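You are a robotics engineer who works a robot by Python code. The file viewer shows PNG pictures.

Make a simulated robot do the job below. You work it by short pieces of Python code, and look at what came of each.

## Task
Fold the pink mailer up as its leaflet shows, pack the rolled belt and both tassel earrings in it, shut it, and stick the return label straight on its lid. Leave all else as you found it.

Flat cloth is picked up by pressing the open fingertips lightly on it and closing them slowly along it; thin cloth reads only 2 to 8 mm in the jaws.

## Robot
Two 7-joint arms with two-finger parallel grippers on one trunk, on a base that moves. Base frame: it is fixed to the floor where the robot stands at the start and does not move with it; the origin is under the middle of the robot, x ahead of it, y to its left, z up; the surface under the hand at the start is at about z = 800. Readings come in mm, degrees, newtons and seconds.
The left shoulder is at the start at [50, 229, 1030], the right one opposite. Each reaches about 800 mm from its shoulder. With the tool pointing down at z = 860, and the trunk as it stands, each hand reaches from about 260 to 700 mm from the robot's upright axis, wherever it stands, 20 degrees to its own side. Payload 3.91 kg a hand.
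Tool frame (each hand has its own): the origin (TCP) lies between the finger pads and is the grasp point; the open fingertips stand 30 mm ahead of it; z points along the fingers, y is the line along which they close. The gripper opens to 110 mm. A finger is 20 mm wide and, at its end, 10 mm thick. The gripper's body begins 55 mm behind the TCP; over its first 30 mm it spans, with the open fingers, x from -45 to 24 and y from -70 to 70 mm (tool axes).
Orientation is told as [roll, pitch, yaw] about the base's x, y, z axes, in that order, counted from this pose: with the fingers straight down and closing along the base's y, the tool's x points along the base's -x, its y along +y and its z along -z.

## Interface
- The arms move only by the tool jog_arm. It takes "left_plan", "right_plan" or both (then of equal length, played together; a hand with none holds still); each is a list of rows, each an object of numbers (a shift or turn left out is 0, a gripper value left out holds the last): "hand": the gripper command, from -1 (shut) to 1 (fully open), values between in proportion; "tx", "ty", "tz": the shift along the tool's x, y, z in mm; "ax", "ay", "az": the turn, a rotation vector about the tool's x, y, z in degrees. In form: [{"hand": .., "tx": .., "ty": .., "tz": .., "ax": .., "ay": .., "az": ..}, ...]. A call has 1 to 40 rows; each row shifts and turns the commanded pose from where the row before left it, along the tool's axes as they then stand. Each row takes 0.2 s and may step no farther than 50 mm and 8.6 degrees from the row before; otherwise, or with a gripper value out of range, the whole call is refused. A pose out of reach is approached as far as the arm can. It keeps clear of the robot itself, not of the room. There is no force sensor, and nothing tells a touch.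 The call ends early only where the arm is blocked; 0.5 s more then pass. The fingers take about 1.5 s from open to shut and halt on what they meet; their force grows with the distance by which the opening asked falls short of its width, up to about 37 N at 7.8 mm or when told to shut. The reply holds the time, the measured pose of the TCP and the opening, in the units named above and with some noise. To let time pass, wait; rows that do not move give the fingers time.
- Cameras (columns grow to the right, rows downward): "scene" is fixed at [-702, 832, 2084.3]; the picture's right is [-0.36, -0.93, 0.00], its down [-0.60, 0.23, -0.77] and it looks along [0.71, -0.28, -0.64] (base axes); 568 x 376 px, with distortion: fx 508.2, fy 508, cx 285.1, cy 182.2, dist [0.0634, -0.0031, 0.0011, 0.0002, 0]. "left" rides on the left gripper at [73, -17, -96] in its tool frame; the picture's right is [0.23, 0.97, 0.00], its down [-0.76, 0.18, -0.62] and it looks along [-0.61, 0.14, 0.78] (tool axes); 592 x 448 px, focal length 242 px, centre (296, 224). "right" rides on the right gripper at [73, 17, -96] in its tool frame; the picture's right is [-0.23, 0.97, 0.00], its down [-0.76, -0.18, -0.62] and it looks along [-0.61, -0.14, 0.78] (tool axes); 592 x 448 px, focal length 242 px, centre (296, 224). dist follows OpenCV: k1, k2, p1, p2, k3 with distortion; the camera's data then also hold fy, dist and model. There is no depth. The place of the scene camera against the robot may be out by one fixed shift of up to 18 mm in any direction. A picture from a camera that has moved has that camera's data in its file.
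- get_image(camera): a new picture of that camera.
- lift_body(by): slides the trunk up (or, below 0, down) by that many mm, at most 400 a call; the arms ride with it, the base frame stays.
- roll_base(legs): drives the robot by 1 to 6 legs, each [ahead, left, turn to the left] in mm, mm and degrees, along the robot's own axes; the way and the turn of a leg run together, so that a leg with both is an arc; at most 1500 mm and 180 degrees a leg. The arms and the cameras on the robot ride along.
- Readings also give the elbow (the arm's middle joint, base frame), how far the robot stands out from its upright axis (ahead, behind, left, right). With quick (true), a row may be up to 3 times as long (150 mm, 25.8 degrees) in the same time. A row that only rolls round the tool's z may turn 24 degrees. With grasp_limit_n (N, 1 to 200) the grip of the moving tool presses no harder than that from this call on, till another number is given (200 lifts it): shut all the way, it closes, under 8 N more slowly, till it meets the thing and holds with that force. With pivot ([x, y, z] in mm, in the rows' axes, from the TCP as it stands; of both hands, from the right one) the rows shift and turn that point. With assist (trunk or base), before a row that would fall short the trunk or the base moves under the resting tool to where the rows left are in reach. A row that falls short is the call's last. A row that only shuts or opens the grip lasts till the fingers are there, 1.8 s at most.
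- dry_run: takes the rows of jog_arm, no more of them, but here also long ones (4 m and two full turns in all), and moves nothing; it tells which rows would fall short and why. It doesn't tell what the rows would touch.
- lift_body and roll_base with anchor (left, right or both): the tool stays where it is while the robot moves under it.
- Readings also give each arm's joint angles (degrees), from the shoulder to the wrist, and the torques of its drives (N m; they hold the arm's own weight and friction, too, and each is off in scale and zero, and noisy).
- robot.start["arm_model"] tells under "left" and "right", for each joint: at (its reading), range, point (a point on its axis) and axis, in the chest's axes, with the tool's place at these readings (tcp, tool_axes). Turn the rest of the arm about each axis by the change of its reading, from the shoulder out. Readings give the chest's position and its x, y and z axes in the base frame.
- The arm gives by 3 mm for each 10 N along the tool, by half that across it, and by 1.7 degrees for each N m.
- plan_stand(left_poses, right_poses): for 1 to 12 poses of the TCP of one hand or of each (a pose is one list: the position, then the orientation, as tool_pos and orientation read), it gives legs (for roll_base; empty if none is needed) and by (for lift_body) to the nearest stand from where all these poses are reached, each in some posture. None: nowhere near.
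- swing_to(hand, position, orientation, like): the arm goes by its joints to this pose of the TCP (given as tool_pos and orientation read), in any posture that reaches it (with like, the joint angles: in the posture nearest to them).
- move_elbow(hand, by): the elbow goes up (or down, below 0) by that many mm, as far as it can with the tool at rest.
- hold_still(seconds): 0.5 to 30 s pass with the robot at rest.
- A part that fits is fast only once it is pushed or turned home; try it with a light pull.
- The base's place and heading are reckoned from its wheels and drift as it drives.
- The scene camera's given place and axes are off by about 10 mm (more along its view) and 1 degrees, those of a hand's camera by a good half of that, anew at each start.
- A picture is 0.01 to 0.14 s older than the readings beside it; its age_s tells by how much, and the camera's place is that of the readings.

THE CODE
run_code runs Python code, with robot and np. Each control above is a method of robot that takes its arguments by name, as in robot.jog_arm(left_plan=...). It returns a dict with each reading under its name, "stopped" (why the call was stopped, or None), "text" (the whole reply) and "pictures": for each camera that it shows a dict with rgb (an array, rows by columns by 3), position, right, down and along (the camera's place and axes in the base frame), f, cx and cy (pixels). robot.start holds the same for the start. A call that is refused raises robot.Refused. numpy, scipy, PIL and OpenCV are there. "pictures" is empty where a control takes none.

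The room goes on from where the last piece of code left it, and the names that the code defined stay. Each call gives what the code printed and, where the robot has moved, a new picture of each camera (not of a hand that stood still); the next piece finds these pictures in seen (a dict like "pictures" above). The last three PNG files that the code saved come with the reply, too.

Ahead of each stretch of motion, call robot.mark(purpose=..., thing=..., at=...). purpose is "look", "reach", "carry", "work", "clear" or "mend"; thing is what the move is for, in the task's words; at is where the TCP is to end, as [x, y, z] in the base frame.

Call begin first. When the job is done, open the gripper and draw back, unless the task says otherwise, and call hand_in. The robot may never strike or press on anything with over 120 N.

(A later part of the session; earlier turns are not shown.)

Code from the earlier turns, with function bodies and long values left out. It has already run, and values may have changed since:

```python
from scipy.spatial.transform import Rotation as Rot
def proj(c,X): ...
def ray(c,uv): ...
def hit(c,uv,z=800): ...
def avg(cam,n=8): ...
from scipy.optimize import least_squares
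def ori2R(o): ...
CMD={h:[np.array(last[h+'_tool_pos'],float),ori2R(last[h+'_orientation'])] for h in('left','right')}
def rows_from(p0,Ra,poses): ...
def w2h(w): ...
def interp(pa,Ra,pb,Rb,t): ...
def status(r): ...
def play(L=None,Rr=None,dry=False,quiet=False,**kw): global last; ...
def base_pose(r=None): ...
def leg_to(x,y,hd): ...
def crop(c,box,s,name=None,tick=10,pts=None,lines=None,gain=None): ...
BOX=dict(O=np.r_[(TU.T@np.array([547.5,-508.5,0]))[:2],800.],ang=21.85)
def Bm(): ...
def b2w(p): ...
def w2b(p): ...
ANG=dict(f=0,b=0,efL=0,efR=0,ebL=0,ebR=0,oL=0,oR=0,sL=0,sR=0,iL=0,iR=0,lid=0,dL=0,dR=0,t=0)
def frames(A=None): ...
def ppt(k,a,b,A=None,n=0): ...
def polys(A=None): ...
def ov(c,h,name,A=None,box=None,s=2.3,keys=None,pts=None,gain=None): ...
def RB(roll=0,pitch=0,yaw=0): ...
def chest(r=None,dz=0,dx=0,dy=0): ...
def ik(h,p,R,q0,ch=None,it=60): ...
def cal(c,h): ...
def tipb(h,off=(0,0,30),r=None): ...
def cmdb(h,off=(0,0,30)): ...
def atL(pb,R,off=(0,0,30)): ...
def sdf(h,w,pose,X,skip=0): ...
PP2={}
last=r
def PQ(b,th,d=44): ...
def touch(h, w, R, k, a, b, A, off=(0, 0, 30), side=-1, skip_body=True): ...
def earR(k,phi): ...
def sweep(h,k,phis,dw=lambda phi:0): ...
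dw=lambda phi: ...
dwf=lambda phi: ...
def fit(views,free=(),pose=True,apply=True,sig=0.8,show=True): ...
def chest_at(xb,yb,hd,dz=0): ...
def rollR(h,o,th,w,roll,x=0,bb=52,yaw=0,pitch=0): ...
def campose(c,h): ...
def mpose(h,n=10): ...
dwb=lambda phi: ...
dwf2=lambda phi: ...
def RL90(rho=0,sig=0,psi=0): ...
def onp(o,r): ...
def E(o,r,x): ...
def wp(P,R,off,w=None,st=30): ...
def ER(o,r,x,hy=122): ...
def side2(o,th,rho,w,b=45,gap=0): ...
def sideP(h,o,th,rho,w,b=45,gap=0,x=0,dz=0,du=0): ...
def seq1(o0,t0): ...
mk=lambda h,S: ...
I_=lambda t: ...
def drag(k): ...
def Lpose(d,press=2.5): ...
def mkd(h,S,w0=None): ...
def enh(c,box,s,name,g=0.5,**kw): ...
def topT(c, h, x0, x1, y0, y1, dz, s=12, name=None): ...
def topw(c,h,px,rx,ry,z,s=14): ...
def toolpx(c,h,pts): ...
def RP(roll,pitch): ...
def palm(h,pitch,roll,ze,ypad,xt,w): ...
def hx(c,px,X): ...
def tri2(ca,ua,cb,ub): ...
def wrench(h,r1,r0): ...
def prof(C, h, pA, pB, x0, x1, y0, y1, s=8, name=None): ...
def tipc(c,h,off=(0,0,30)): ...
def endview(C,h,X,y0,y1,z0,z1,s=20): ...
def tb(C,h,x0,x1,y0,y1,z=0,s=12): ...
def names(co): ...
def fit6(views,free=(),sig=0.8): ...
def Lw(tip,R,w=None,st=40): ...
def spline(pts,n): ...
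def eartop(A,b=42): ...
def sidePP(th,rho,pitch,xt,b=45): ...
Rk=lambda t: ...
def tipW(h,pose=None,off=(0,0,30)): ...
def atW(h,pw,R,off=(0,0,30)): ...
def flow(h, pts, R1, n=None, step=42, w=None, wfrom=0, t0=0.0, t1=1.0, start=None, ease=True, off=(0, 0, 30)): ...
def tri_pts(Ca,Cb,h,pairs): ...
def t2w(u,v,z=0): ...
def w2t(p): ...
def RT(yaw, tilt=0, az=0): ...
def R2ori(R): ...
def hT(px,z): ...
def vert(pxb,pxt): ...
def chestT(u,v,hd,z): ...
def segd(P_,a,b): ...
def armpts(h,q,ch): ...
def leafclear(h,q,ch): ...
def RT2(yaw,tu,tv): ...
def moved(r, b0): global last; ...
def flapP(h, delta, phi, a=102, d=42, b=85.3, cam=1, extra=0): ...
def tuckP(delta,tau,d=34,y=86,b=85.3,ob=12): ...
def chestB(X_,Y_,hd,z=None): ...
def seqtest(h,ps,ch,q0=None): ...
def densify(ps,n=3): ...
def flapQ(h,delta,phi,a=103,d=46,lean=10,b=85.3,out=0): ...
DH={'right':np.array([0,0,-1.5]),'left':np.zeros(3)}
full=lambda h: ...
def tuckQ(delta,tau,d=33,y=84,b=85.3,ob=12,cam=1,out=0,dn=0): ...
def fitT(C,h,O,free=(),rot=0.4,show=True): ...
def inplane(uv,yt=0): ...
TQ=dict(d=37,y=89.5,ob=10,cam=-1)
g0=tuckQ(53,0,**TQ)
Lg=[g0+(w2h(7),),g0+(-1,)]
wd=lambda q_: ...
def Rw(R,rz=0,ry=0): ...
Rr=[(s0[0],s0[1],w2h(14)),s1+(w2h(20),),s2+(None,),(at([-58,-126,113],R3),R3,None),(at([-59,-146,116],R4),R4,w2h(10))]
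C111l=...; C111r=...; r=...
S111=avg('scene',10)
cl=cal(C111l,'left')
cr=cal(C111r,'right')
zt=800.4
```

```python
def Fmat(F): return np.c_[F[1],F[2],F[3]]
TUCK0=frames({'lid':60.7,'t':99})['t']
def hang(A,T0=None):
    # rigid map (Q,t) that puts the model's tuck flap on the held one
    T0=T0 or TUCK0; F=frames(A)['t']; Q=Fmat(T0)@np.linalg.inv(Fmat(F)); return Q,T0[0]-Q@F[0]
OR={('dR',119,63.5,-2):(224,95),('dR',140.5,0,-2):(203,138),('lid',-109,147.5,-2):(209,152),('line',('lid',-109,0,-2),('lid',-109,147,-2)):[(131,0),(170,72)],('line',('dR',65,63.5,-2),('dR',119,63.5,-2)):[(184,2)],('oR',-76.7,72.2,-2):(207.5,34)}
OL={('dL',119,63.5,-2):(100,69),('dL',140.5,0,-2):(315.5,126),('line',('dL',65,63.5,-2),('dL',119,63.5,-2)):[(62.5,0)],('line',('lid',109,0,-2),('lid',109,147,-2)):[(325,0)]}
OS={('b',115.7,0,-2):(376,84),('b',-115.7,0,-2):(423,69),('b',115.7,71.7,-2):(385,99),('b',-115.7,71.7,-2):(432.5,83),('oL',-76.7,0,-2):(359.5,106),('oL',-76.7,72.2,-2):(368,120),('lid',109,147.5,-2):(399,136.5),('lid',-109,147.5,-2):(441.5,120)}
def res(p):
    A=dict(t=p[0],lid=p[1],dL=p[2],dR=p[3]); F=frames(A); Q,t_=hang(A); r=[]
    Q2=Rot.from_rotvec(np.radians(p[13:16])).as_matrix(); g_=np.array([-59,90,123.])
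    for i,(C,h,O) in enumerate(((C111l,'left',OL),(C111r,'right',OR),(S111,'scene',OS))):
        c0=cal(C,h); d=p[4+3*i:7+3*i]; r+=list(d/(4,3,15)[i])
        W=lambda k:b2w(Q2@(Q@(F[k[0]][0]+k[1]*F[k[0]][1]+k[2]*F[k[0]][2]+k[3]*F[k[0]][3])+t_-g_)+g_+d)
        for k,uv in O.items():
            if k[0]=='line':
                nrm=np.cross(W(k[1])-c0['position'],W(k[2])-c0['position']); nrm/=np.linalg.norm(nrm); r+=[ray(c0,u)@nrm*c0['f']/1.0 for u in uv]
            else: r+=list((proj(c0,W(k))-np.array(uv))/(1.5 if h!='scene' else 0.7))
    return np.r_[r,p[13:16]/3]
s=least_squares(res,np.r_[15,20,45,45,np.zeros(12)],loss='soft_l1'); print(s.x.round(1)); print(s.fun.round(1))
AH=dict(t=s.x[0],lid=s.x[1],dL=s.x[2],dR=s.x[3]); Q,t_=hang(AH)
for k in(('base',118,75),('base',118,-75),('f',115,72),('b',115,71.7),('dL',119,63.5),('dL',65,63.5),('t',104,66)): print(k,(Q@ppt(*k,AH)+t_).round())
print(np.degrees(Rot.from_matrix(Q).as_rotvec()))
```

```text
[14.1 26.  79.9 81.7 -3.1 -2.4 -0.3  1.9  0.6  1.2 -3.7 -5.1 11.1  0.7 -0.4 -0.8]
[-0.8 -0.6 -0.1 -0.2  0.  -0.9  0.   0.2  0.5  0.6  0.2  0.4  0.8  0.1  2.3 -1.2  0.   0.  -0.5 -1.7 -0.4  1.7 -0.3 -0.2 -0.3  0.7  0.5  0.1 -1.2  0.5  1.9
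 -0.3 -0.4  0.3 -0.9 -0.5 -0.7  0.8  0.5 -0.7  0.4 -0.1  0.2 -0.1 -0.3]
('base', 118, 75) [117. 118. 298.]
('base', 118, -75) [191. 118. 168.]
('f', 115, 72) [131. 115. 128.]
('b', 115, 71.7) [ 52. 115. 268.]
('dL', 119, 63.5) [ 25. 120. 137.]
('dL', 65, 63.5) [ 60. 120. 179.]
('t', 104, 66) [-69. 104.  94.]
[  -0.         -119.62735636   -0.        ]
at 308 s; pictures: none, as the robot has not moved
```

```python
print({k:v for k,v in robot.start.items() if k not in('pictures','arm_model','text')})
ITEM={'belt':b2w([30,-42,0]),'eA':b2w([93,-96,0]),'eB':b2w([107,41,0])}
def tuckH(gp,h,ob=10):
    # left hand pose for grip point gp (box frame) and tuck direction h from the vertical
    u=np.array([0,1.,0]); v=np.array([-np.sin(np.radians(h)),0,np.cos(np.radians(h))]); c,s=np.cos(np.radians(ob)),np.sin(np.radians(ob))
    z=-u*c+v*s; x_=-(v*c+u*s); R=Bm()@np.c_[x_,np.cross(z,x_),z]; return atL(gp,R),R
print(np.abs(tuckH(cmdb('left'),155)[1]-CMD['left'][1]).max())
for gp in([-140,90,300],[-140,90,270],[-70,90,260],[-4,90,227],[-20,90,215]):
    q=np.array(last['left_joint angles'],float); best=None
    for h_ in range(150,20,-3):
        p_=tuckH(gp,h_); q,e,el=ik('left',*p_,q)
        if e<1: best=(h_,q.round().astype(int),el.round())
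        else: break
    print(gp,best)
```

```text
{'stopped': None, 'time_s': 0.0, 'left_tool_pos': [351.8, 454.6, 1101.0], 'left_orientation': [0.0, -0.1, 0.0], 'left_gripper_width': 110.1, 'left_joint angles': [-0.6, 120.5, 20.4, 90.3, 122.1, -106.7, 10.9], 'left_joint torques': [5.54, 10.87, 5.12, -2.54, -0.01, -0.03, 0.05], 'left_elbow': [73.6, 493.0, 1192.7], 'right_tool_pos': [459.8, 20.4, 1053.2], 'right_orientation': [-0.1, 0.0, 0.0], 'right_gripper_width': 109.9, 'right_joint angles': [105.4, 3.6, -70.6, 69.2, -81.9, 114.1, -110.0], 'right_joint torques': [15.11, 1.5, 4.78, -0.49, 0.01, -0.07, -0.01], 'right_elbow': [348.0, -231.7, 1119.8], 'trunk travel left (down, up)': [-250.0, 253.0], 'robot x, y, heading': [2.0, 2.5, -0.0], 'stands out': [505.0, 295.0, 558.0, 299.0], 'chest position': [0.0, -1.1, 1030.3], 'chest axes': [[1.0, 0.0, 0.0], [0.0, 1.0, 0.0], [0.0, 0.0, 1.0]]}
1.1102230246251565e-16
[-140, 90, 300] (57, array([ 122,   47, -146,  112, -146,  -69,  171]), array([-312.,  448.,  449.]))
[-140, 90, 270] (51, array([ 117,   46, -147,  110, -145,  -70,  172]), array([-299.,  446.,  434.]))
[-70, 90, 260] (54, array([ 111,   36, -144,   93, -141,  -77,  172]), array([-250.,  411.,  424.]))
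[-4, 90, 227] (60, array([ 100,   26, -139,   71, -141,  -85,  171]), array([-207.,  373.,  381.]))
[-20, 90, 215] (57, array([ 100,   28, -140,   75, -142,  -83,  171]), array([-213.,  381.,  379.]))
at 308 s; pictures: none, as the robot has not moved
```

```python
BOX1=dict(O=BOX['O'].copy(),ang=BOX['ang'])
b0=base_pose(); rel=w2b([b0[0],b0[1],0]); print(rel,b0[2]-BOX['ang'])
On=b2w([-28,188,0]); an=BOX['ang']+8; Rn=Rot.from_euler('z',an,degrees=True).as_matrix()
nb=On+Rn@np.r_[rel[:2],0]; lg=leg_to(nb[0],nb[1],b0[2]+8); print(lg,w2t(nb),w2t(On))
for k,v in ITEM.items(): print(k,(Rn.T@(v-On)).round())
for t_ in((625,-61),(646,359),(397,-450),(397,-200)): print(t_,(Rn.T@(t2w(*t_,800)-On)).round())
```

```text
[-461.05259574  -39.77440148 -803.38559049] 11.177218372425159
[15.18355973653506, 124.69610403169759, 8.0] [  68.97081618 -309.5895679   803.38559049] [ 531.43871572 -293.00822436  803.38559049]
belt [  25. -236.    0.]
eA [  80. -298.    0.]
eB [ 113. -164.    0.]
(625, -61) [ 82. 236.  -3.]
(646, 359) [ 82. 657.  -3.]
(397, -450) [-126. -164.   -3.]
(397, -200) [-139.   86.   -3.]
at 308 s; pictures: none, as the robot has not moved
```

```python
tgt=On+Rn@cmdb('left',off=(0,0,0))
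robot.mark(purpose='mend',thing='pink mailer',at=[float(v) for v in tgt])
r=robot.roll_base(legs=[lg]); moved(r,b0); status(r); b1=base_pose(); print(b1,nb)
C112l=avg('left',6); C112r=avg('right',6); S112=avg('scene',6)
for h,c in(('left',C112l),('right',C112r)):
    p_,R_=campose(c,h); print(h,(p_-CMD[h][0]).round(1),np.degrees(Rot.from_matrix(R_@CMD[h][1].T).as_rotvec()).round(1))
crop(S112,(290,60,490,220),5.5,'a.png',gain=1.3);
```

```text
left pos [507.   24.2 929.3] ori [69.7, 62.7, 176.8] w 1.9 | err [-1.4 -1.1 -0.9] [-0.   0.5  0.3] q [91, 40, -128, 87, -165, -61, 78]
right pos [ 566.1 -232.5  930.3] ori [-3.8, 64.4, -176.1] w 9.7 | err [-1.6  1.6 -2. ] [0.  0.  0.5] q [102, 12, -139, 143, -144, 115, 163]
t 310.4 stopped None chest [177.5, -263.0, 1151.9]
[ 179.8 -261.1   30.2] [ 179.01003304 -261.83598322  803.38559049]
left [-1.7 -1.3 -2. ] [0.1 0.6 0.4]
right [-0.6 -0.4 -2. ] [0.1 0.  0.4]
at 310 s; pictures: scene, right, left, a.png
```

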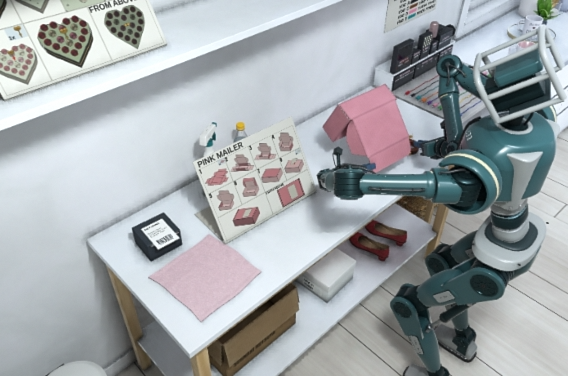

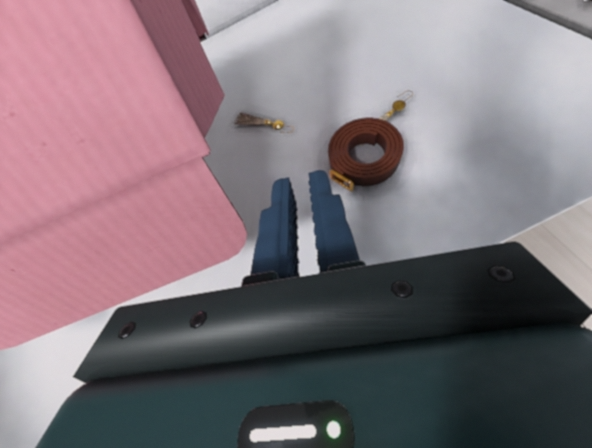

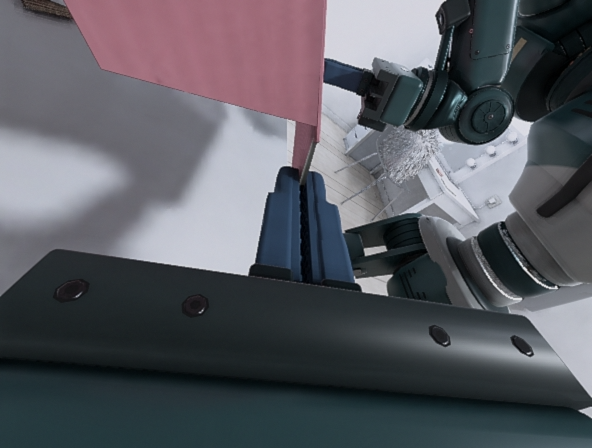

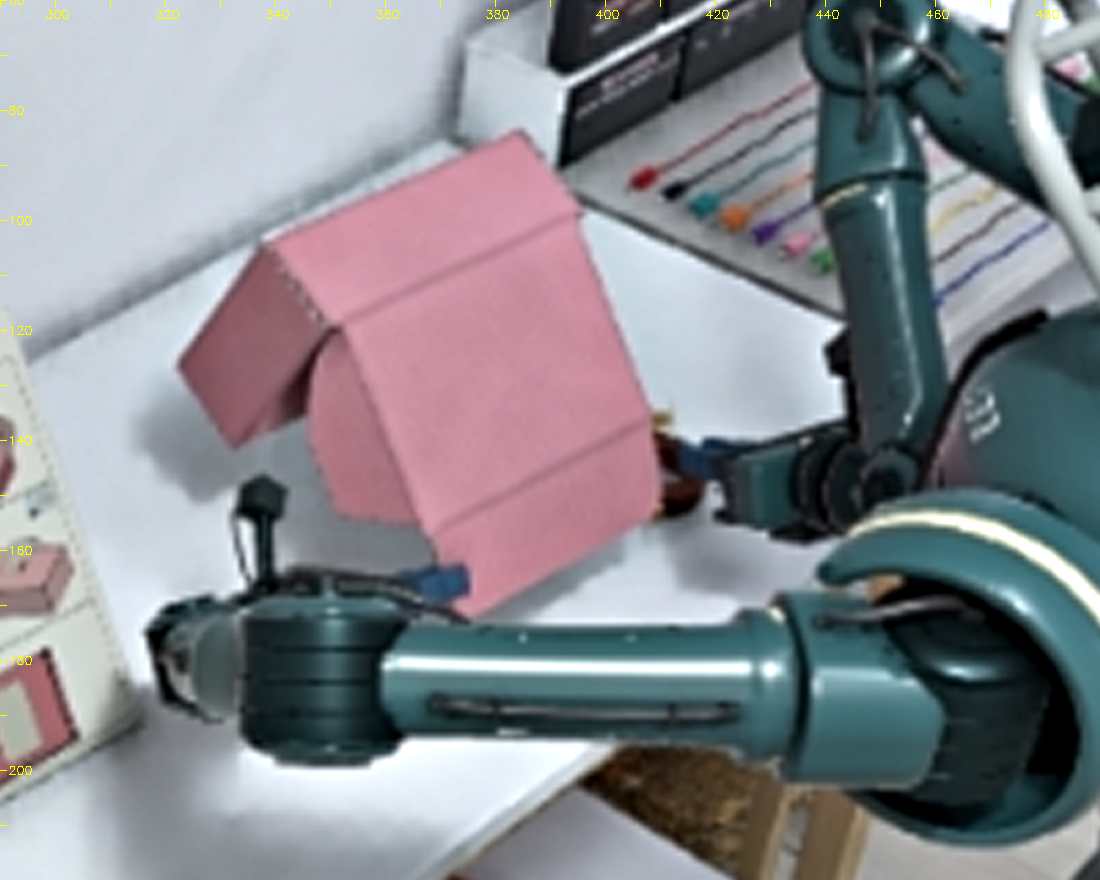

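```python
Rz=Rot.from_euler('z',b1[2]-b0[2],degrees=True).as_matrix()
BOX['O']=Rz@(BOX1['O']-np.r_[b0[:2],0])+np.r_[b1[:2],0]; BOX['ang']=BOX1['ang']+b1[2]-b0[2]
print(BOX,cmdb('left'),cmdb('right'))
crop(C112r,(220,75,430,205),5.5,'a.png',gain=1.3)
cr=cal(C112r,'right')
for nm,uv,z in(('belt c',(367,148),22),('buckle',(342,180),11),('eA bead',(399,106),7),('eA hook',(412,93),1),('eA cone',(390,114),6),('eB bead',(278,125),7),('eB wide',(236,119),7),('eB hook',(294,131),1)):
    p_=hit(cr,uv,zt+z); print('R',nm,w2b(p_).round(),w2t(p_)[:2].round())
```

```text
{'O': array([602.7098449 , -73.22035197, 803.38559049]), 'ang': np.float64(19.022781627574837)} [-59.50410048  91.81377598 123.92908404] [ -59. -146.  116.]
R belt c [  23. -229.   19.] [ 545. -521.]
R buckle [   5. -191.    8.] [ 528. -483.]
R eA bead [  74. -295.    4.] [ 593. -590.]
R eA hook [  91. -322.   -2.] [ 608. -618.]
R eA cone [  69. -281.    3.] [ 588. -576.]
R eB bead [ 131. -151.    4.] [ 655. -449.]
R eB wide [178. -98.   4.] [ 706. -399.]
R eB hook [ 114. -168.   -2.] [ 638. -465.]
at 310 s; pictures: a.png
```

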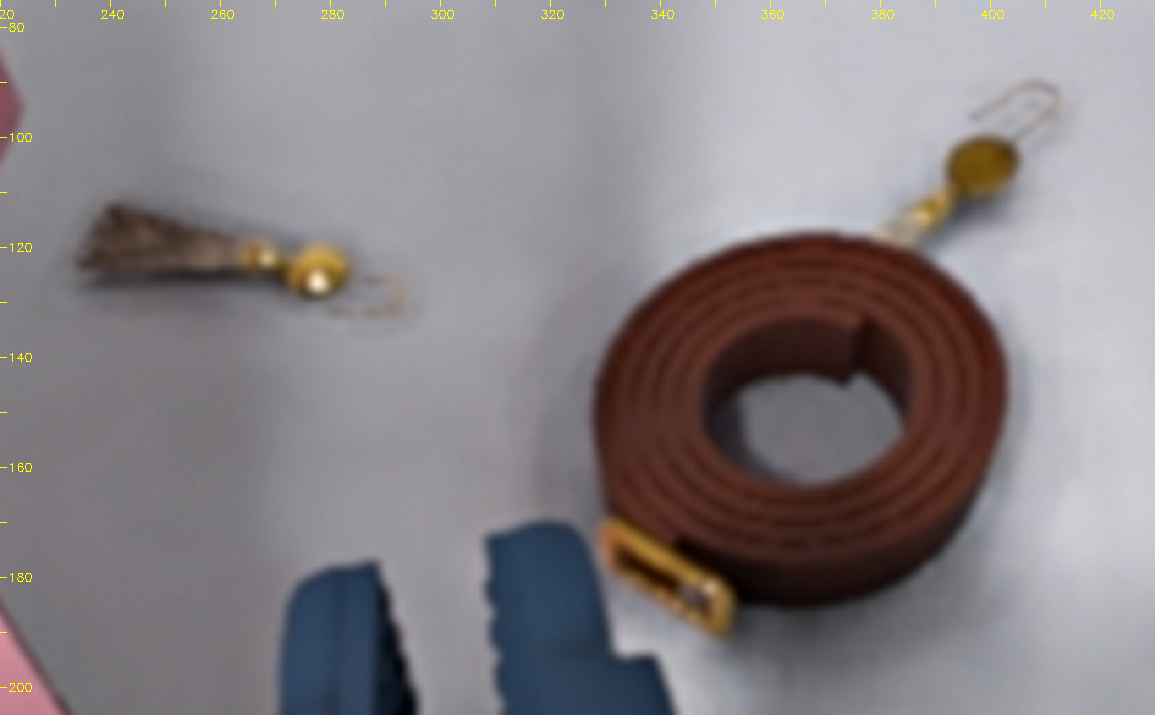

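```python
GY=cmdb('left')[1]; DHL=DH['left'].copy()
def hangpts(gp,h,tau,lam,ph=81):
    A=dict(t=tau,lid=lam,dL=ph,dR=ph); F=frames(A); u=np.array([0,1.,0]); hr=np.radians(h); v=np.array([-np.sin(hr),0,np.cos(hr)]); n=np.array([-np.cos(hr),0,-np.sin(hr)])
    T0=(np.array([gp[0],0,gp[2]])-37*v+n,u,v,n); Q,t_=hang(A,T0)
    pts=np.vstack([(O+PP2[k][:,:1]*a+PP2[k][:,1:]*b-1.5*n_)@Q.T+t_ for k,(O,a,b,n_) in F.items()])
    return pts,Q@np.array([-77,0,-2.5])+t_,-np.degrees(Rot.from_matrix(Q).as_rotvec()[1])
g_now=cmdb('left'); H0=60
print(hangpts(g_now,155,14,26)[1:])
for lam in(10,18,26): print(lam,hangpts([-150,GY,300],H0,3,lam)[1:],hangpts([-150,GY,300],H0,3,lam)[0].min(0).round())
Rl1=tuckH([0,0,0],H0)[1]
La=flow('left',b2w([[-80,GY,190],[-120,GY,265],[-150,GY,308]]),Rl1,n=13,ease=True)
L=[tuple(CMD['left'])+(None,)]*3+La
RB1=RB(0,0,-40)
Rr=flow('right',b2w([[-28,-195,113],[0,-262,116],[24,-262,100],[23,-231,72]]),RB1,n=19,t0=0.03,t1=1.0,ease=False)
Rr=flow('right',b2w([[-30,-195,113],[-8,-250,116]]),interp(np.zeros(3),CMD['right'][1],np.zeros(3),RB1,0.22)[1],n=4,ease=False)
Rr+=flow('right',b2w([[10,-272,114],[26,-258,97],[23,-231,72]]),RB1,start=Rr[-1][:2],n=15,ease=False)
Rr=[(q_[0],q_[1],w2h(104) if i>=11 else None) for i,q_ in enumerate(Rr)]
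print(np.degrees(Rot.from_matrix(RB1@CMD['right'][1].T).as_rotvec()).round(),max(np.linalg.norm([x_['ax'],x_['ay'],x_['az']]) for x_ in rows_from(*CMD['right'],Rr)),max(np.linalg.norm([x_['ax'],x_['ay'],x_['az']]) for x_ in rows_from(*CMD['left'],L)))
oR=seqtest('right',Rr,chest()); oL=seqtest('left',L,chest())
for i in range(len(Rr)):
    l_=L[min(i,len(L)-1)]; gp=w2b(tipW('left',l_[:2])); vv=Bm().T@(-l_[1][:,0]); h_=np.degrees(np.arctan2(-vv[0],vv[2])); out=[]
    for tau,lam in((14*np.sin(np.radians(h_-50))/0.96,26),(14*np.sin(np.radians(h_-50))/0.96+6,10)):
        pts,e_,th=hangpts(gp,h_,tau,lam); out+=[pts[:,2].min().round(),sdf('right',10 if i<11 else 104,Rr[i][:2],b2w(pts))[0]]
    print(i,gp.round(),round(h_),out,w2b(tipW('right',Rr[i][:2])).round(),oR[i][0].round().astype(int),round(oR[i][1]),oL[min(i,len(L)-1)][0].round().astype(int))
L2=L+[L[-1][:2]+(None,)]*(len(Rr)-len(L))
r=robot.dry_run(left_plan=rows_from(*CMD['left'],L2),right_plan=rows_from(*CMD['right'],Rr)); print(r['text'])
```

```text
(array([192.52558886,   0.        , 170.82981645]), np.float64(119.7))
10 (array([-34.8074744 ,   0.        ,  30.25106807]), np.float64(51.70000000000001)) [-175. -120.   32.]
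18 (array([-58.08386626,   0.        ,  37.48045418]), np.float64(43.699999999999996)) [-175. -120.   39.]
26 (array([-80.12759779,   0.        ,  47.87893204]), np.float64(35.699999999999996)) [-175. -120.   50.]
[-85.   9. 132.] 8.656122431974888 7.307692307692313
0 [-60.  92. 124.] 155 [np.float64(98.0), 44.8, np.float64(98.0), 44.8] [ -44. -171.  114.] [ 101   27 -142  144 -162  111  144] 18 [  96   36 -138   86 -156  -64   71]
1 [-60.  92. 124.] 155 [np.float64(98.0), 58.8, np.float64(98.0), 58.9] [ -29. -196.  113.] [ 108   37 -147  144 -164   99  133] 46 [  96   36 -139   86 -155  -64   70]
2 [-60.  92. 124.] 155 [np.float64(98.0), 74.6, np.float64(98.0), 74.7] [ -18. -223.  114.] [  87   72 -126  144 -164   84   94] 151 [  96   36 -139   86 -155  -64   70]
3 [-62.  92. 132.] 148 [np.float64(108.0), 100.8, np.float64(108.0), 100.8] [  -8. -250.  116.] [  61   86  -94  144 -164   65   75] 111 [  97   35 -139   86 -155  -65   78]
4 [-66.  92. 149.] 140 [np.float64(106.0), 110.6, np.float64(102.0), 110.6] [  -5. -256.  116.] [  57   90  -87  144 -164   54   63] 59 [  99   36 -139   88 -156  -66   87]
5 [-71.  92. 165.] 133 [np.float64(99.0), 119.9, np.float64(91.0), 119.9] [  -2. -261.  117.] [  59   93  -86  143 -164   46   50] 0 [ 101   37 -139   90 -156  -67   95]
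6 [-77.  92. 182.] 126 [np.float64(95.0), 129.3, np.float64(82.0), 130.0] [   2. -266.  116.] [  60   95  -84  140 -152   41   34] 0 [ 103   38 -139   91 -156  -67  104]
7 [-83.  92. 198.] 118 [np.float64(87.0), 125.1, np.float64(75.0), 125.6] [   6. -271.  116.] [  60   95  -81  137 -138   38   16] 0 [ 105   40 -139   93 -156  -68  112]
8 [-90.  92. 213.] 111 [np.float64(77.0), 119.5, np.float64(70.0), 119.9] [  12. -272.  113.] [  60   94  -78  133 -125   39   -2] 0 [ 107   41 -138   96 -156  -68  120]
9 [-98.  92. 229.] 104 [np.float64(69.0), 111.8, np.float64(59.0), 112.2] [  17. -270.  109.] [  60   92  -75  130 -115   42  -17] 0 [ 109   42 -139   98 -155  -69  128]
10 [-107.   92.  244.] 97 [np.float64(63.0), 103.2, np.float64(50.0), 103.8] [  20. -267.  105.] [  61   89  -74  127 -108   47  -29] 0 [ 111   44 -139  100 -155  -69  136]
11 [-116.   92.  258.] 89 [np.float64(59.0), 94.7, np.float64(43.0), 95.6] [  24. -263.  101.] [  62   85  -72  123 -103   53  -39] 0 [ 113   45 -139  103 -154  -69  143]
12 [-125.   92.  273.] 82 [np.float64(57.0), 86.7, np.float64(38.0), 87.8] [  26. -258.   97.] [  63   81  -72  120 -100   59  -47] 0 [ 115   47 -140  106 -153  -69  150]
13 [-135.   92.  287.] 75 [np.float64(58.0), 73.5, np.float64(36.0), 75.9] [  27. -254.   93.] [ 65  78 -72 117 -99  65 -55] 0 [ 118   48 -142  109 -151  -68  158]
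14 [-145.   92.  301.] 67 [np.float64(60.0), 58.1, np.float64(37.0), 60.1] [  28. -249.   89.] [ 66  74 -72 115 -98  70 -61] 0 [ 122   49 -144  112 -149  -68  164]
15 [-150.   92.  308.] 60 [np.float64(58.0), 46.8, np.float64(33.0), 49.7] [  27. -245.   85.] [ 68  70 -73 112 -98  76 -67] 0 [ 124   50 -146  114 -147  -68  170]
16 [-150.   92.  308.] 60 [np.float64(58.0), 37.2, np.float64(33.0), 38.5] [  26. -240.   80.] [ 70  66 -76 110 -98  80 -72] 0 [ 124   50 -146  114 -147  -68  170]
17 [-150.   92.  308.] 60 [np.float64(58.0), 28.8, np.float64(33.0), 30.4] [  25. -235.   76.] [ 77  63 -83 108 -97  82 -77] 0 [ 124   50 -146  114 -147  -68  170]
18 [-150.   92.  308.] 60 [np.float64(58.0), 21.7, np.float64(33.0), 24.0] [  23. -231.   72.] [ 81  60 -89 106 -96  85 -82] 0 [ 124   50 -146  114 -147  -68  170]
right hand would fall short: row 1, 2, 3, 4, 5, 6, 7, 8, 9, 10, 11, 12, 13, 14, 15, 16, 17, 18, 19 (row 1: joint 4 at its end (1 is at the shoulder); short by 19.0 mm and 5.0 degrees; another posture of the arm reaches the last pose; with assist the robot looks for a place from which the rows are in reach)
at 310 s; pictures: scene
```

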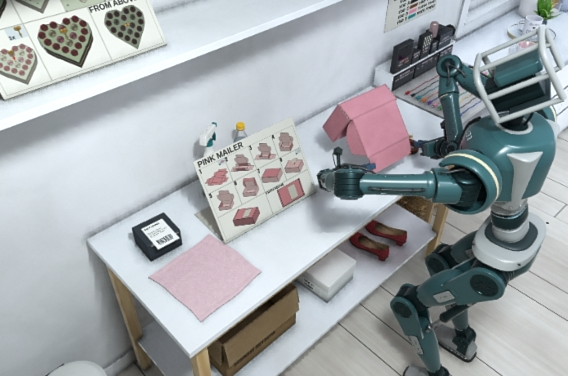

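```python
def split(R):
    Rb=Bm().T@R; z=Rb[:,2]; ax=np.cross([0,0,-1.],z); tilt=np.degrees(np.arccos(np.clip(-z[2],-1,1)))
    rv=ax/max(np.linalg.norm(ax),1e-9)*tilt; Ry=Rot.from_rotvec(np.radians(rv)).as_matrix().T@Rb
    return rv,np.degrees(np.arctan2(-Ry[0,1],Ry[1,1]))
def join(rv,yaw): return Bm()@Rot.from_rotvec(np.radians(rv)).as_matrix()@ori2R([0,0,yaw])
rv0,y0=split(CMD['right'][1]); print(rv0.round(1),y0,np.abs(join(rv0,y0)-CMD['right'][1]).max())
n_=22; tl=np.interp(np.arange(1,n_+1),[0,1,2,12,n_],[1,0.98,0.92,0,0]); ys=[]; yv=y0-360; Rp=CMD['right'][1]
for i in range(n_):
    lo,hi=0,8.4
    for k in range(20):
        m=(lo+hi)/2
        if np.degrees(Rot.from_matrix(join(rv0*tl[i],yv+m)@Rp.T).magnitude())<8.35: lo=m
        else: hi=m
    yv=min(yv+lo,-40); ys.append(yv); Rp=join(rv0*tl[i],yv)
print(np.round(ys))
pp_=flow('right',b2w([[-25,-178,114],[12,-225,116],[30,-262,108],[26,-255,88],[23,-231,72]]),CMD['right'][1],n=200,ease=False)
idx=np.interp(np.arange(1,n_+1),[0,5,12,n_],[0,95,150,199]).astype(int)
Rr=[(atW('right',tipW('right',pp_[j][:2]),join(rv0*t_,y_)),join(rv0*t_,y_),w2h(104) if i>=13 else None) for i,(j,t_,y_) in enumerate(zip(idx,tl,ys))]
L=[tuple(CMD['left'])+(None,)]*4+La
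oR=seqtest('right',Rr,chest())
for i in range(len(Rr)):
    l_=L[min(i,len(L)-1)]; gp=w2b(tipW('left',l_[:2])); vv=Bm().T@(-l_[1][:,0]); h_=np.degrees(np.arctan2(-vv[0],vv[2])); out=[]
    for tau,lam in((14*np.sin(np.radians(h_-50))/0.96,26),(14*np.sin(np.radians(h_-50))/0.96+6,10)):
        pts,e_,th=hangpts(gp,h_,tau,lam); out+=[sdf('right',10 if i<13 else 104,Rr[i][:2],b2w(pts))[0]]
    print(i,round(h_),out,w2b(tipW('right',Rr[i][:2])).round(),oR[i][0].round().astype(int),round(oR[i][1]))
L2=L+[L[-1][:2]+(None,)]*(len(Rr)-len(L))
r=robot.dry_run(left_plan=rows_from(*CMD['left'],L2),right_plan=rows_from(*CMD['right'],Rr)); print(r['text'])
```

```text
[-12.7 -63.2  -0. ] 166.81130073464004 3.3306690738754696e-16
[-185. -178. -172. -166. -160. -154. -148. -142. -136. -131. -125. -119. -110. -102.  -94.  -85.  -77.  -69.  -60.  -52.  -44.  -40.]
0 155 [31.9, 31.9] [ -44. -160.  115.] [ 103   18 -140  143 -149  112  150] 0
1 155 [40.6, 40.6] [ -30. -173.  114.] [ 104   29 -138  143 -153  106  133] 0
2 155 [27.6, 27.7] [ -17. -187.  114.] [ 101   43 -129  143 -154   99  111] 0
3 155 [26.3, 26.4] [  -4. -201.  114.] [  96   54 -119  141 -150   93   92] 0
4 148 [36.8, 37.0] [   7. -217.  115.] [  92   61 -110  139 -143   88   75] 0
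5 140 [42.8, 42.8] [  11. -223.  116.] [  92   64 -105  136 -134   85   63] 0
6 133 [48.5, 49.0] [  15. -230.  116.] [  93   65 -102  132 -126   83   50] 0
7 126 [55.5, 55.8] [  19. -237.  117.] [  93   66 -100  128 -117   82   38] 0
8 118 [58.2, 60.0] [  22. -244.  117.] [  94   67  -99  123 -109   81   26] 0
9 111 [56.8, 59.4] [  26. -252.  116.] [  94   66  -98  117 -102   82   14] 0
10 104 [56.3, 57.6] [  29. -259.  113.] [ 93  65 -97 111 -96  84   2] 0
11 97 [56.6, 56.8] [  30. -262.  106.] [ 92  64 -97 106 -90  85  -8] 0
12 89 [50.4, 50.7] [  29. -262.  102.] [ 92  64 -97 106 -91  85 -16] 0
13 82 [45.2, 45.5] [  28. -260.   97.] [ 91  64 -97 106 -91  84 -24] 0
14 75 [41.3, 41.6] [  27. -258.   93.] [ 90  63 -97 106 -92  84 -32] 0
15 67 [37.9, 39.4] [  26. -256.   89.] [ 90  63 -97 106 -92  83 -40] 0
16 60 [35.6, 39.5] [  25. -252.   85.] [ 89  63 -97 106 -93  83 -48] 0
17 60 [27.4, 32.9] [  25. -249.   82.] [ 88  62 -96 106 -93  83 -56] 0
18 60 [22.8, 24.6] [  24. -245.   79.] [ 88  62 -96 106 -93  82 -63] 0
19 60 [22.0, 22.1] [  24. -240.   76.] [ 87  61 -96 106 -94  82 -71] 0
20 60 [23.2, 24.4] [  23. -236.   74.] [ 87  60 -96 106 -94  82 -79] 0
21 60 [21.7, 24.0] [  23. -231.   72.] [ 87  60 -96 106 -94  82 -82] 0
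every row is in reach
at 310 s; pictures: scene
```

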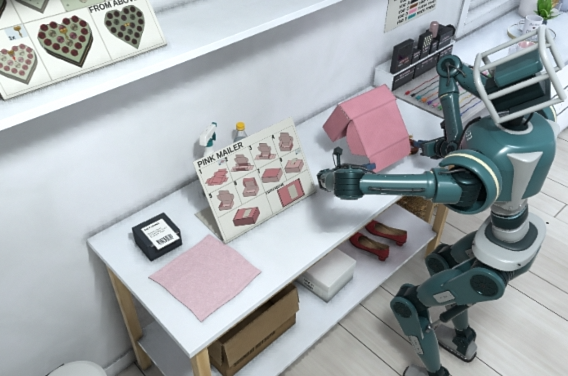

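```python
Rr=[(q_[0]+Bm()@np.array([0,-12*np.clip((i-11)/10,0,1),0]),q_[1],q_[2]) for i,q_ in enumerate(Rr)]
robot.mark(purpose='mend',thing='pink mailer',at=[float(v) for v in L[-1][0]])
r=play(L,Rr); print(tipb('left'),cmdb('left'),tipb('right'))
C113l=avg('left',6); C113r=avg('right',6); S113=avg('scene',8)
crop(S113,(300,60,460,220),6.5,'a.png',gain=1.3);
```

```text
left pos [ 426.4   -4.7 1108.7] ori [95.9, -30.0, -172.0] w 1.9 | err [ 1.3 -1.2  1.7] [-0.2  0.5  0.6] q [126, 48, -148, 114, -145, -69, 169]
right pos [ 703.2 -292.7  905.6] ori [-0.2, 0.0, -20.4] w 104.3 | err [-0.5  2.8  0.2] [-0.2  0.1  0.6] q [107, 57, -122, 106, -86, 71, -84]
t 315.1 stopped None chest [176.7, -263.1, 1148.4]
[-148.81346159   90.17520867  309.78503796] [-150.           91.81377598  308.        ] [  23.39769936 -240.32872108   72.21459228]
at 315 s; pictures: scene, right, left, a.png
```

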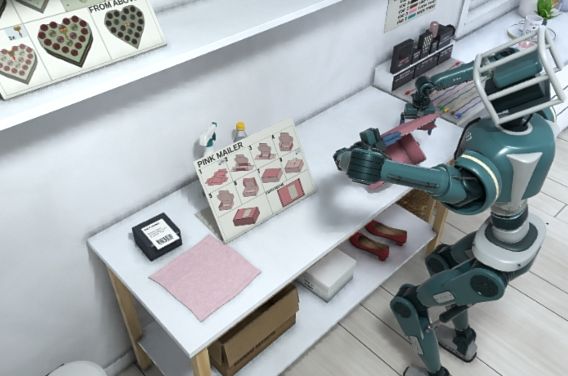

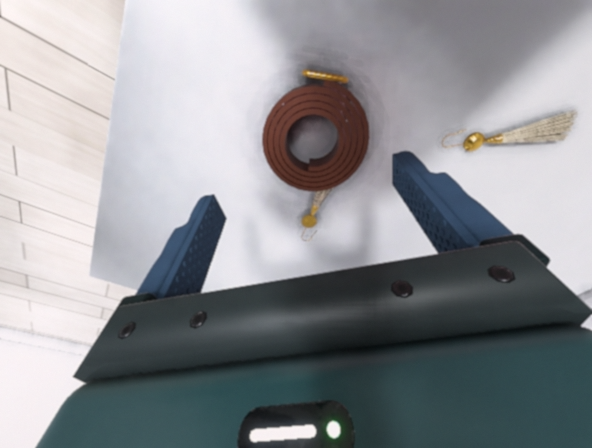

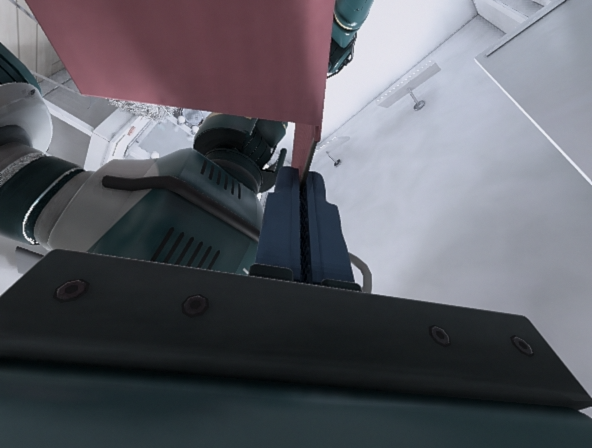

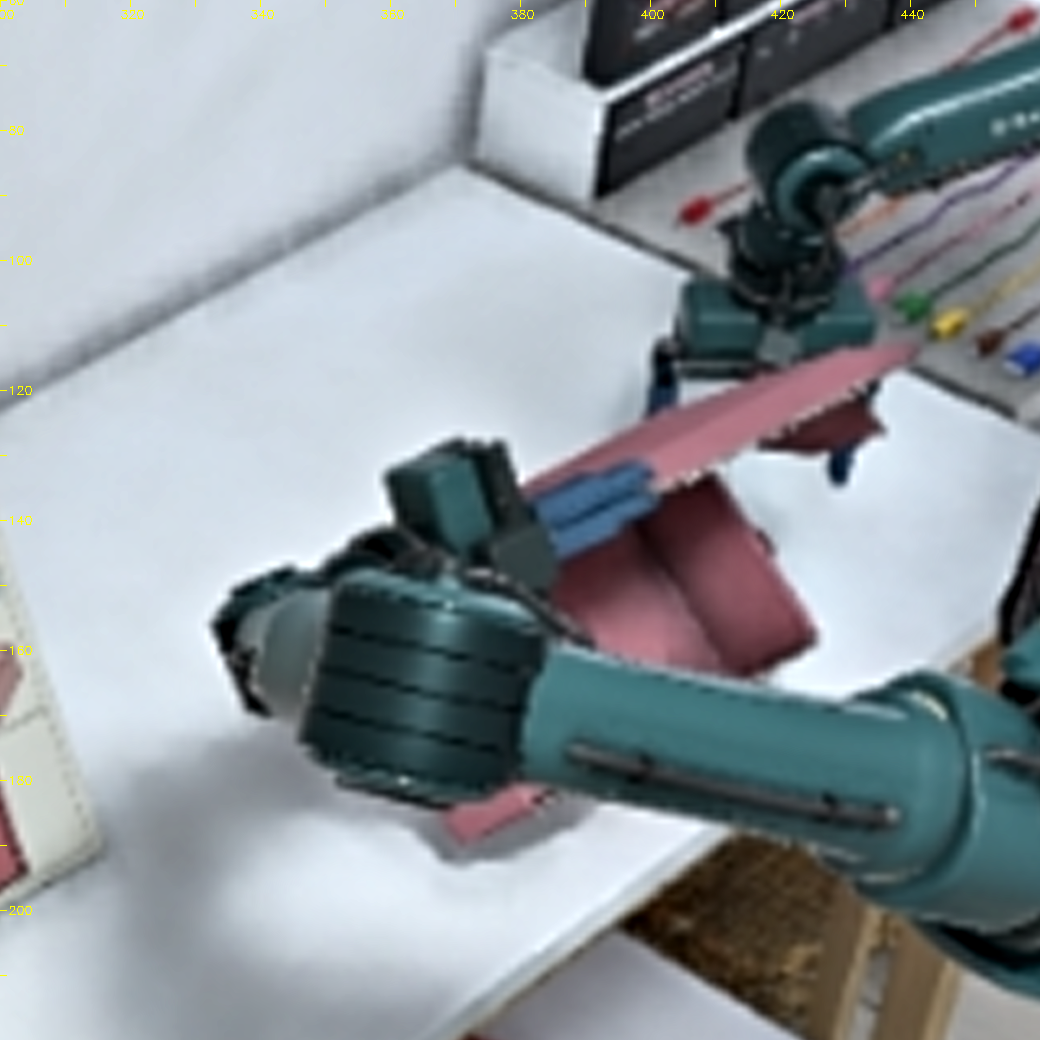

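```python
def T0of(gp,h):
    u=np.array([0,1.,0]); hr=np.radians(h); v=np.array([-np.sin(hr),0,np.cos(hr)]); n=np.array([-np.cos(hr),0,-np.sin(hr)])
    return (np.array([gp[0],0,gp[2]])-37*v+n,u,v,n)
def fithang(views,gp,h,p0):
    T0=T0of(gp,h); g_=np.array(gp,float)
    def res(p):
        A=dict(t=p[0],lid=p[1],dL=p[2],dR=p[3]); F=frames(A); Q,t_=hang(A,T0); r=[]; Q2=Rot.from_rotvec(np.radians(p[4:7])).as_matrix()
        for i,(C,hh_,O) in enumerate(views):
            c0=cal(C,hh_); d=p[7+3*i:10+3*i]; r+=list(d/{'left':4,'right':3,'scene':12}[hh_])
            W=lambda k:b2w(Q2@(Q@(F[k[0]][0]+k[1]*F[k[0]][1]+k[2]*F[k[0]][2]+k[3]*F[k[0]][3])+t_-g_)+g_+d)
            for k,uv in O.items():
                if k[0]=='line':
                    nrm=np.cross(W(k[1])-c0['position'],W(k[2])-c0['position']); nrm/=np.linalg.norm(nrm); r+=[ray(c0,u)@nrm*c0['f']/1.0 for u in uv]
                else: r+=list((proj(c0,W(k))-np.array(uv))/(1.5 if hh_!='scene' else 0.7))
        return np.r_[r,p[4:7]/2.5]
    s=least_squares(res,np.r_[p0,np.zeros(3+3*len(views))],loss='soft_l1'); sd=np.sqrt(np.diag(np.linalg.inv(s.jac.T@s.jac))); print(s.x.round(1),sd[:7].round(1)); print(s.fun.round(1)); return s.x
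OL={('dL',119,63.5,-2):(81,94),('dL',140.5,0,-2):(318,125),('line',('dL',65,63.5,-2),('dL',119,63.5,-2)):[(22,0)],('line',('lid',109,0,-2),('lid',109,147,-2)):[(335,0)]}
OS={('f',-115.7,72,-1):(425.5,158),('oR',76.7,72.2,-2):(410,133),('f',115.7,0,-2):(372,189),('dR',119,63.5,-1):(436,126),('t',-100,62,-1):(440.5,113.5),('base',-110,75,0):(398,142)}
p_=fithang([(C113l,'left',OL),(S113,'scene',OS)],tipb('left'),60,[3,10,70,70])
print(hangpts(tipb('left'),60,p_[0],p_[1])[1:])
A_=dict(t=p_[0],lid=p_[1],dL=p_[2],dR=p_[3]); Q,t_=hang(A_,T0of(tipb('left'),60)); cs=cal(S113,'scene'); ln=[]
for k,Pp in polys(A_).items():
    uv=proj(cs,b2w(Pp@Q.T+t_+p_[10:13])); ln+=[(uv[i],uv[(i+1)%len(uv)]) for i in range(len(uv))]
crop(S113,(340,90,460,210),8,'a.png',lines=ln);
```

```text
[ 9.6 29.9 69.4 35.4  5.4  4.7 -7.1 -0.6  1.8 -0.1 24.9 -0.3 10.9] [5.7 3.  5.8 5.6 1.4 4.8 1.7]
[-0.2  0.5 -0.  -0.1  0.1  3.3  0.1  0.2 -0.9  2.1 -0.   0.9  4.1  3.9 -7.6 -6.   0.9 -0.4  1.   0.1 -0.4  3.4 -4.8 -0.7  2.2  1.9 -2.9]
(array([-115.13203849,    0.        ,   62.04122008]), np.float64(25.262786805628313))
at 315 s; pictures: a.png
```

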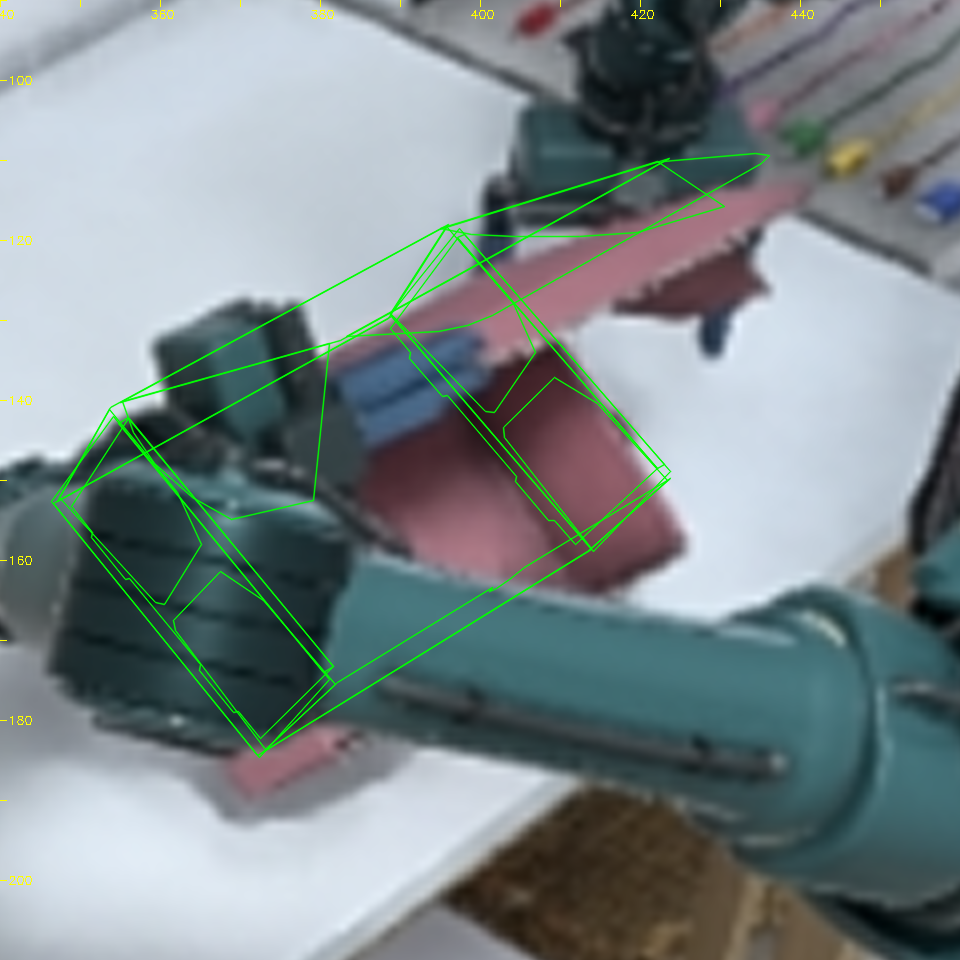

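```python
for nm,lam in(('a.png',8),('b.png',20)):
    A_=dict(t=4,lid=lam,dL=72,dR=72); Q,t_=hang(A_,T0of(tipb('left'),60)); ln=[]
    for k,Pp in polys(A_).items():
        if k[0] in 'eis': continue
        uv=proj(cs,b2w(Pp@Q.T+t_+[-3.7,-5.1,8])); ln+=[(uv[i],uv[(i+1)%len(uv)]) for i in range(len(uv))]
    crop(S113,(340,100,460,210),8,nm,lines=ln)
```

```text
at 315 s; pictures: a.png, b.png
```

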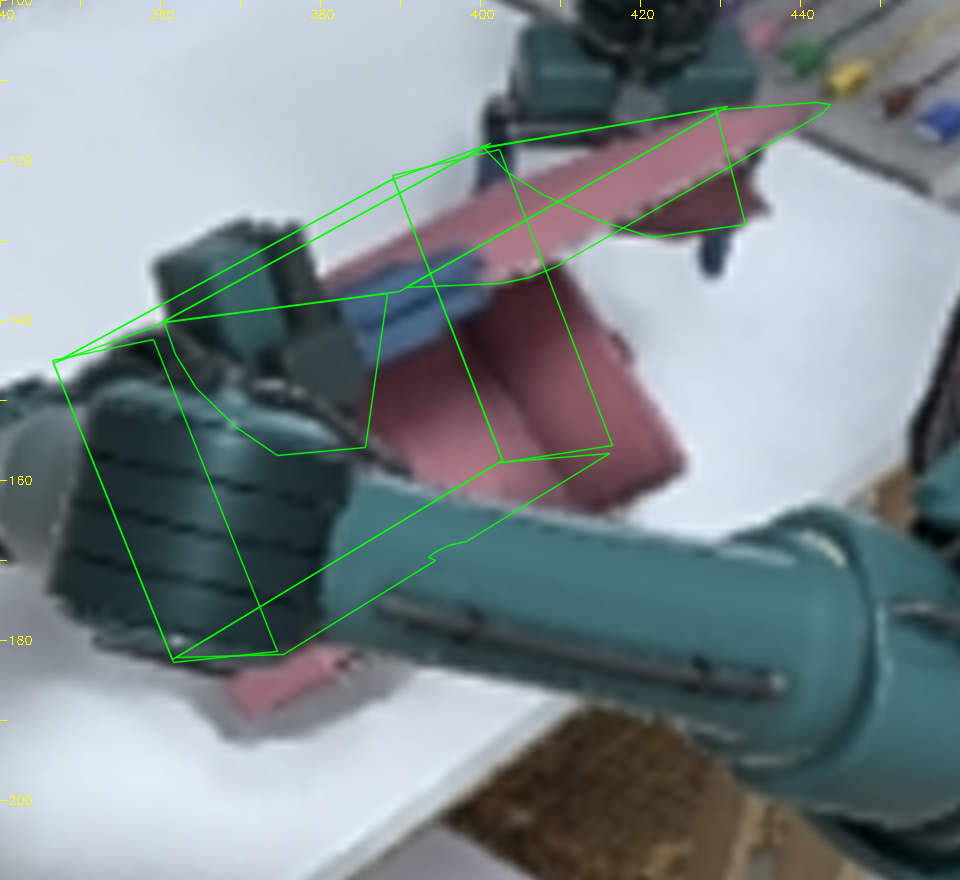

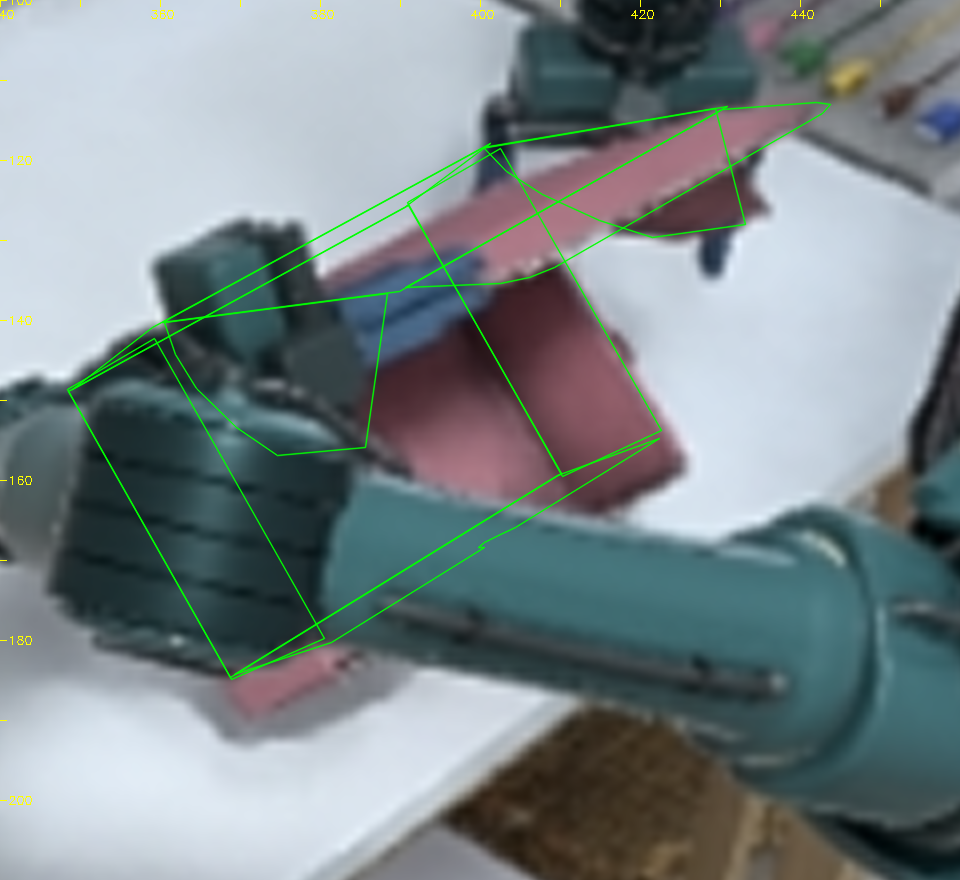

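```python
OS={('f',-115.7,72,-1):(425.5,158),('line',('oR',76.7,74,-2),('oR',-76.7,74,-2)):[(410,133)],('f',115.7,0,-2):(371.5,189.5),('dR',119,63.5,-1):(436,126),('t',-100,62,-1):(440.5,113.5),('line',('base',-110,75,0),('base',-110,-75,0)):[(398,142),(411,162)],
    ('line',('f',115.7,72,-1),('f',-115.7,72,-1)):[(383,183),(416,163.5)]}
p_=fithang([(C113l,'left',OL),(S113,'scene',OS)],tipb('left'),60,[12,15,70,70])
print(hangpts(tipb('left'),60,p_[0],p_[1])[1:])
A_=dict(t=p_[0],lid=p_[1],dL=p_[2],dR=p_[3]); Q,t_=hang(A_,T0of(tipb('left'),60)); ln=[]; Q2=Rot.from_rotvec(np.radians(p_[4:7])).as_matrix(); g_=tipb('left')
for k,Pp in polys(A_).items():
    if k[0] in 'eis': continue
    uv=proj(cs,b2w((Pp@Q.T+t_-g_)@Q2.T+g_+p_[10:13])); ln+=[(uv[i],uv[(i+1)%len(uv)]) for i in range(len(uv))]
crop(S113,(340,100,460,210),8,'a.png',lines=ln);
for y_ in(118,-118): print('front edge',(Q2@(Q@np.array([-77,y_,-2.5])+t_-g_)+g_).round())
crop(C113l,(0,0,350,200),3.4,'b.png');
```

```text
[10.3 19.5 52.1 56.6 -0.5  0.7 -1.9 -2.4 -0.6 -1.6  7.4  2.3  4. ] [2.9 2.3 4.8 4.4 1.1 2.2 0.9]
[-0.6 -0.1 -0.4 -1.   0.4  0.5  0.1  1.5 -0.2  0.6  0.2  0.3 -0.2  0.4  0.3  0.5 -0.2 -1.5 -0.3  0.7 -0.1 -0.3 -0.2 -0.1 -0.2 -0.2  0.3 -0.7]
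(array([-92.21329311,   0.        ,  43.80064469]), np.float64(34.91535676464435))
front edge [-95. 114.  43.]
front edge [-102. -122.   45.]
at 315 s; pictures: a.png, b.png
```

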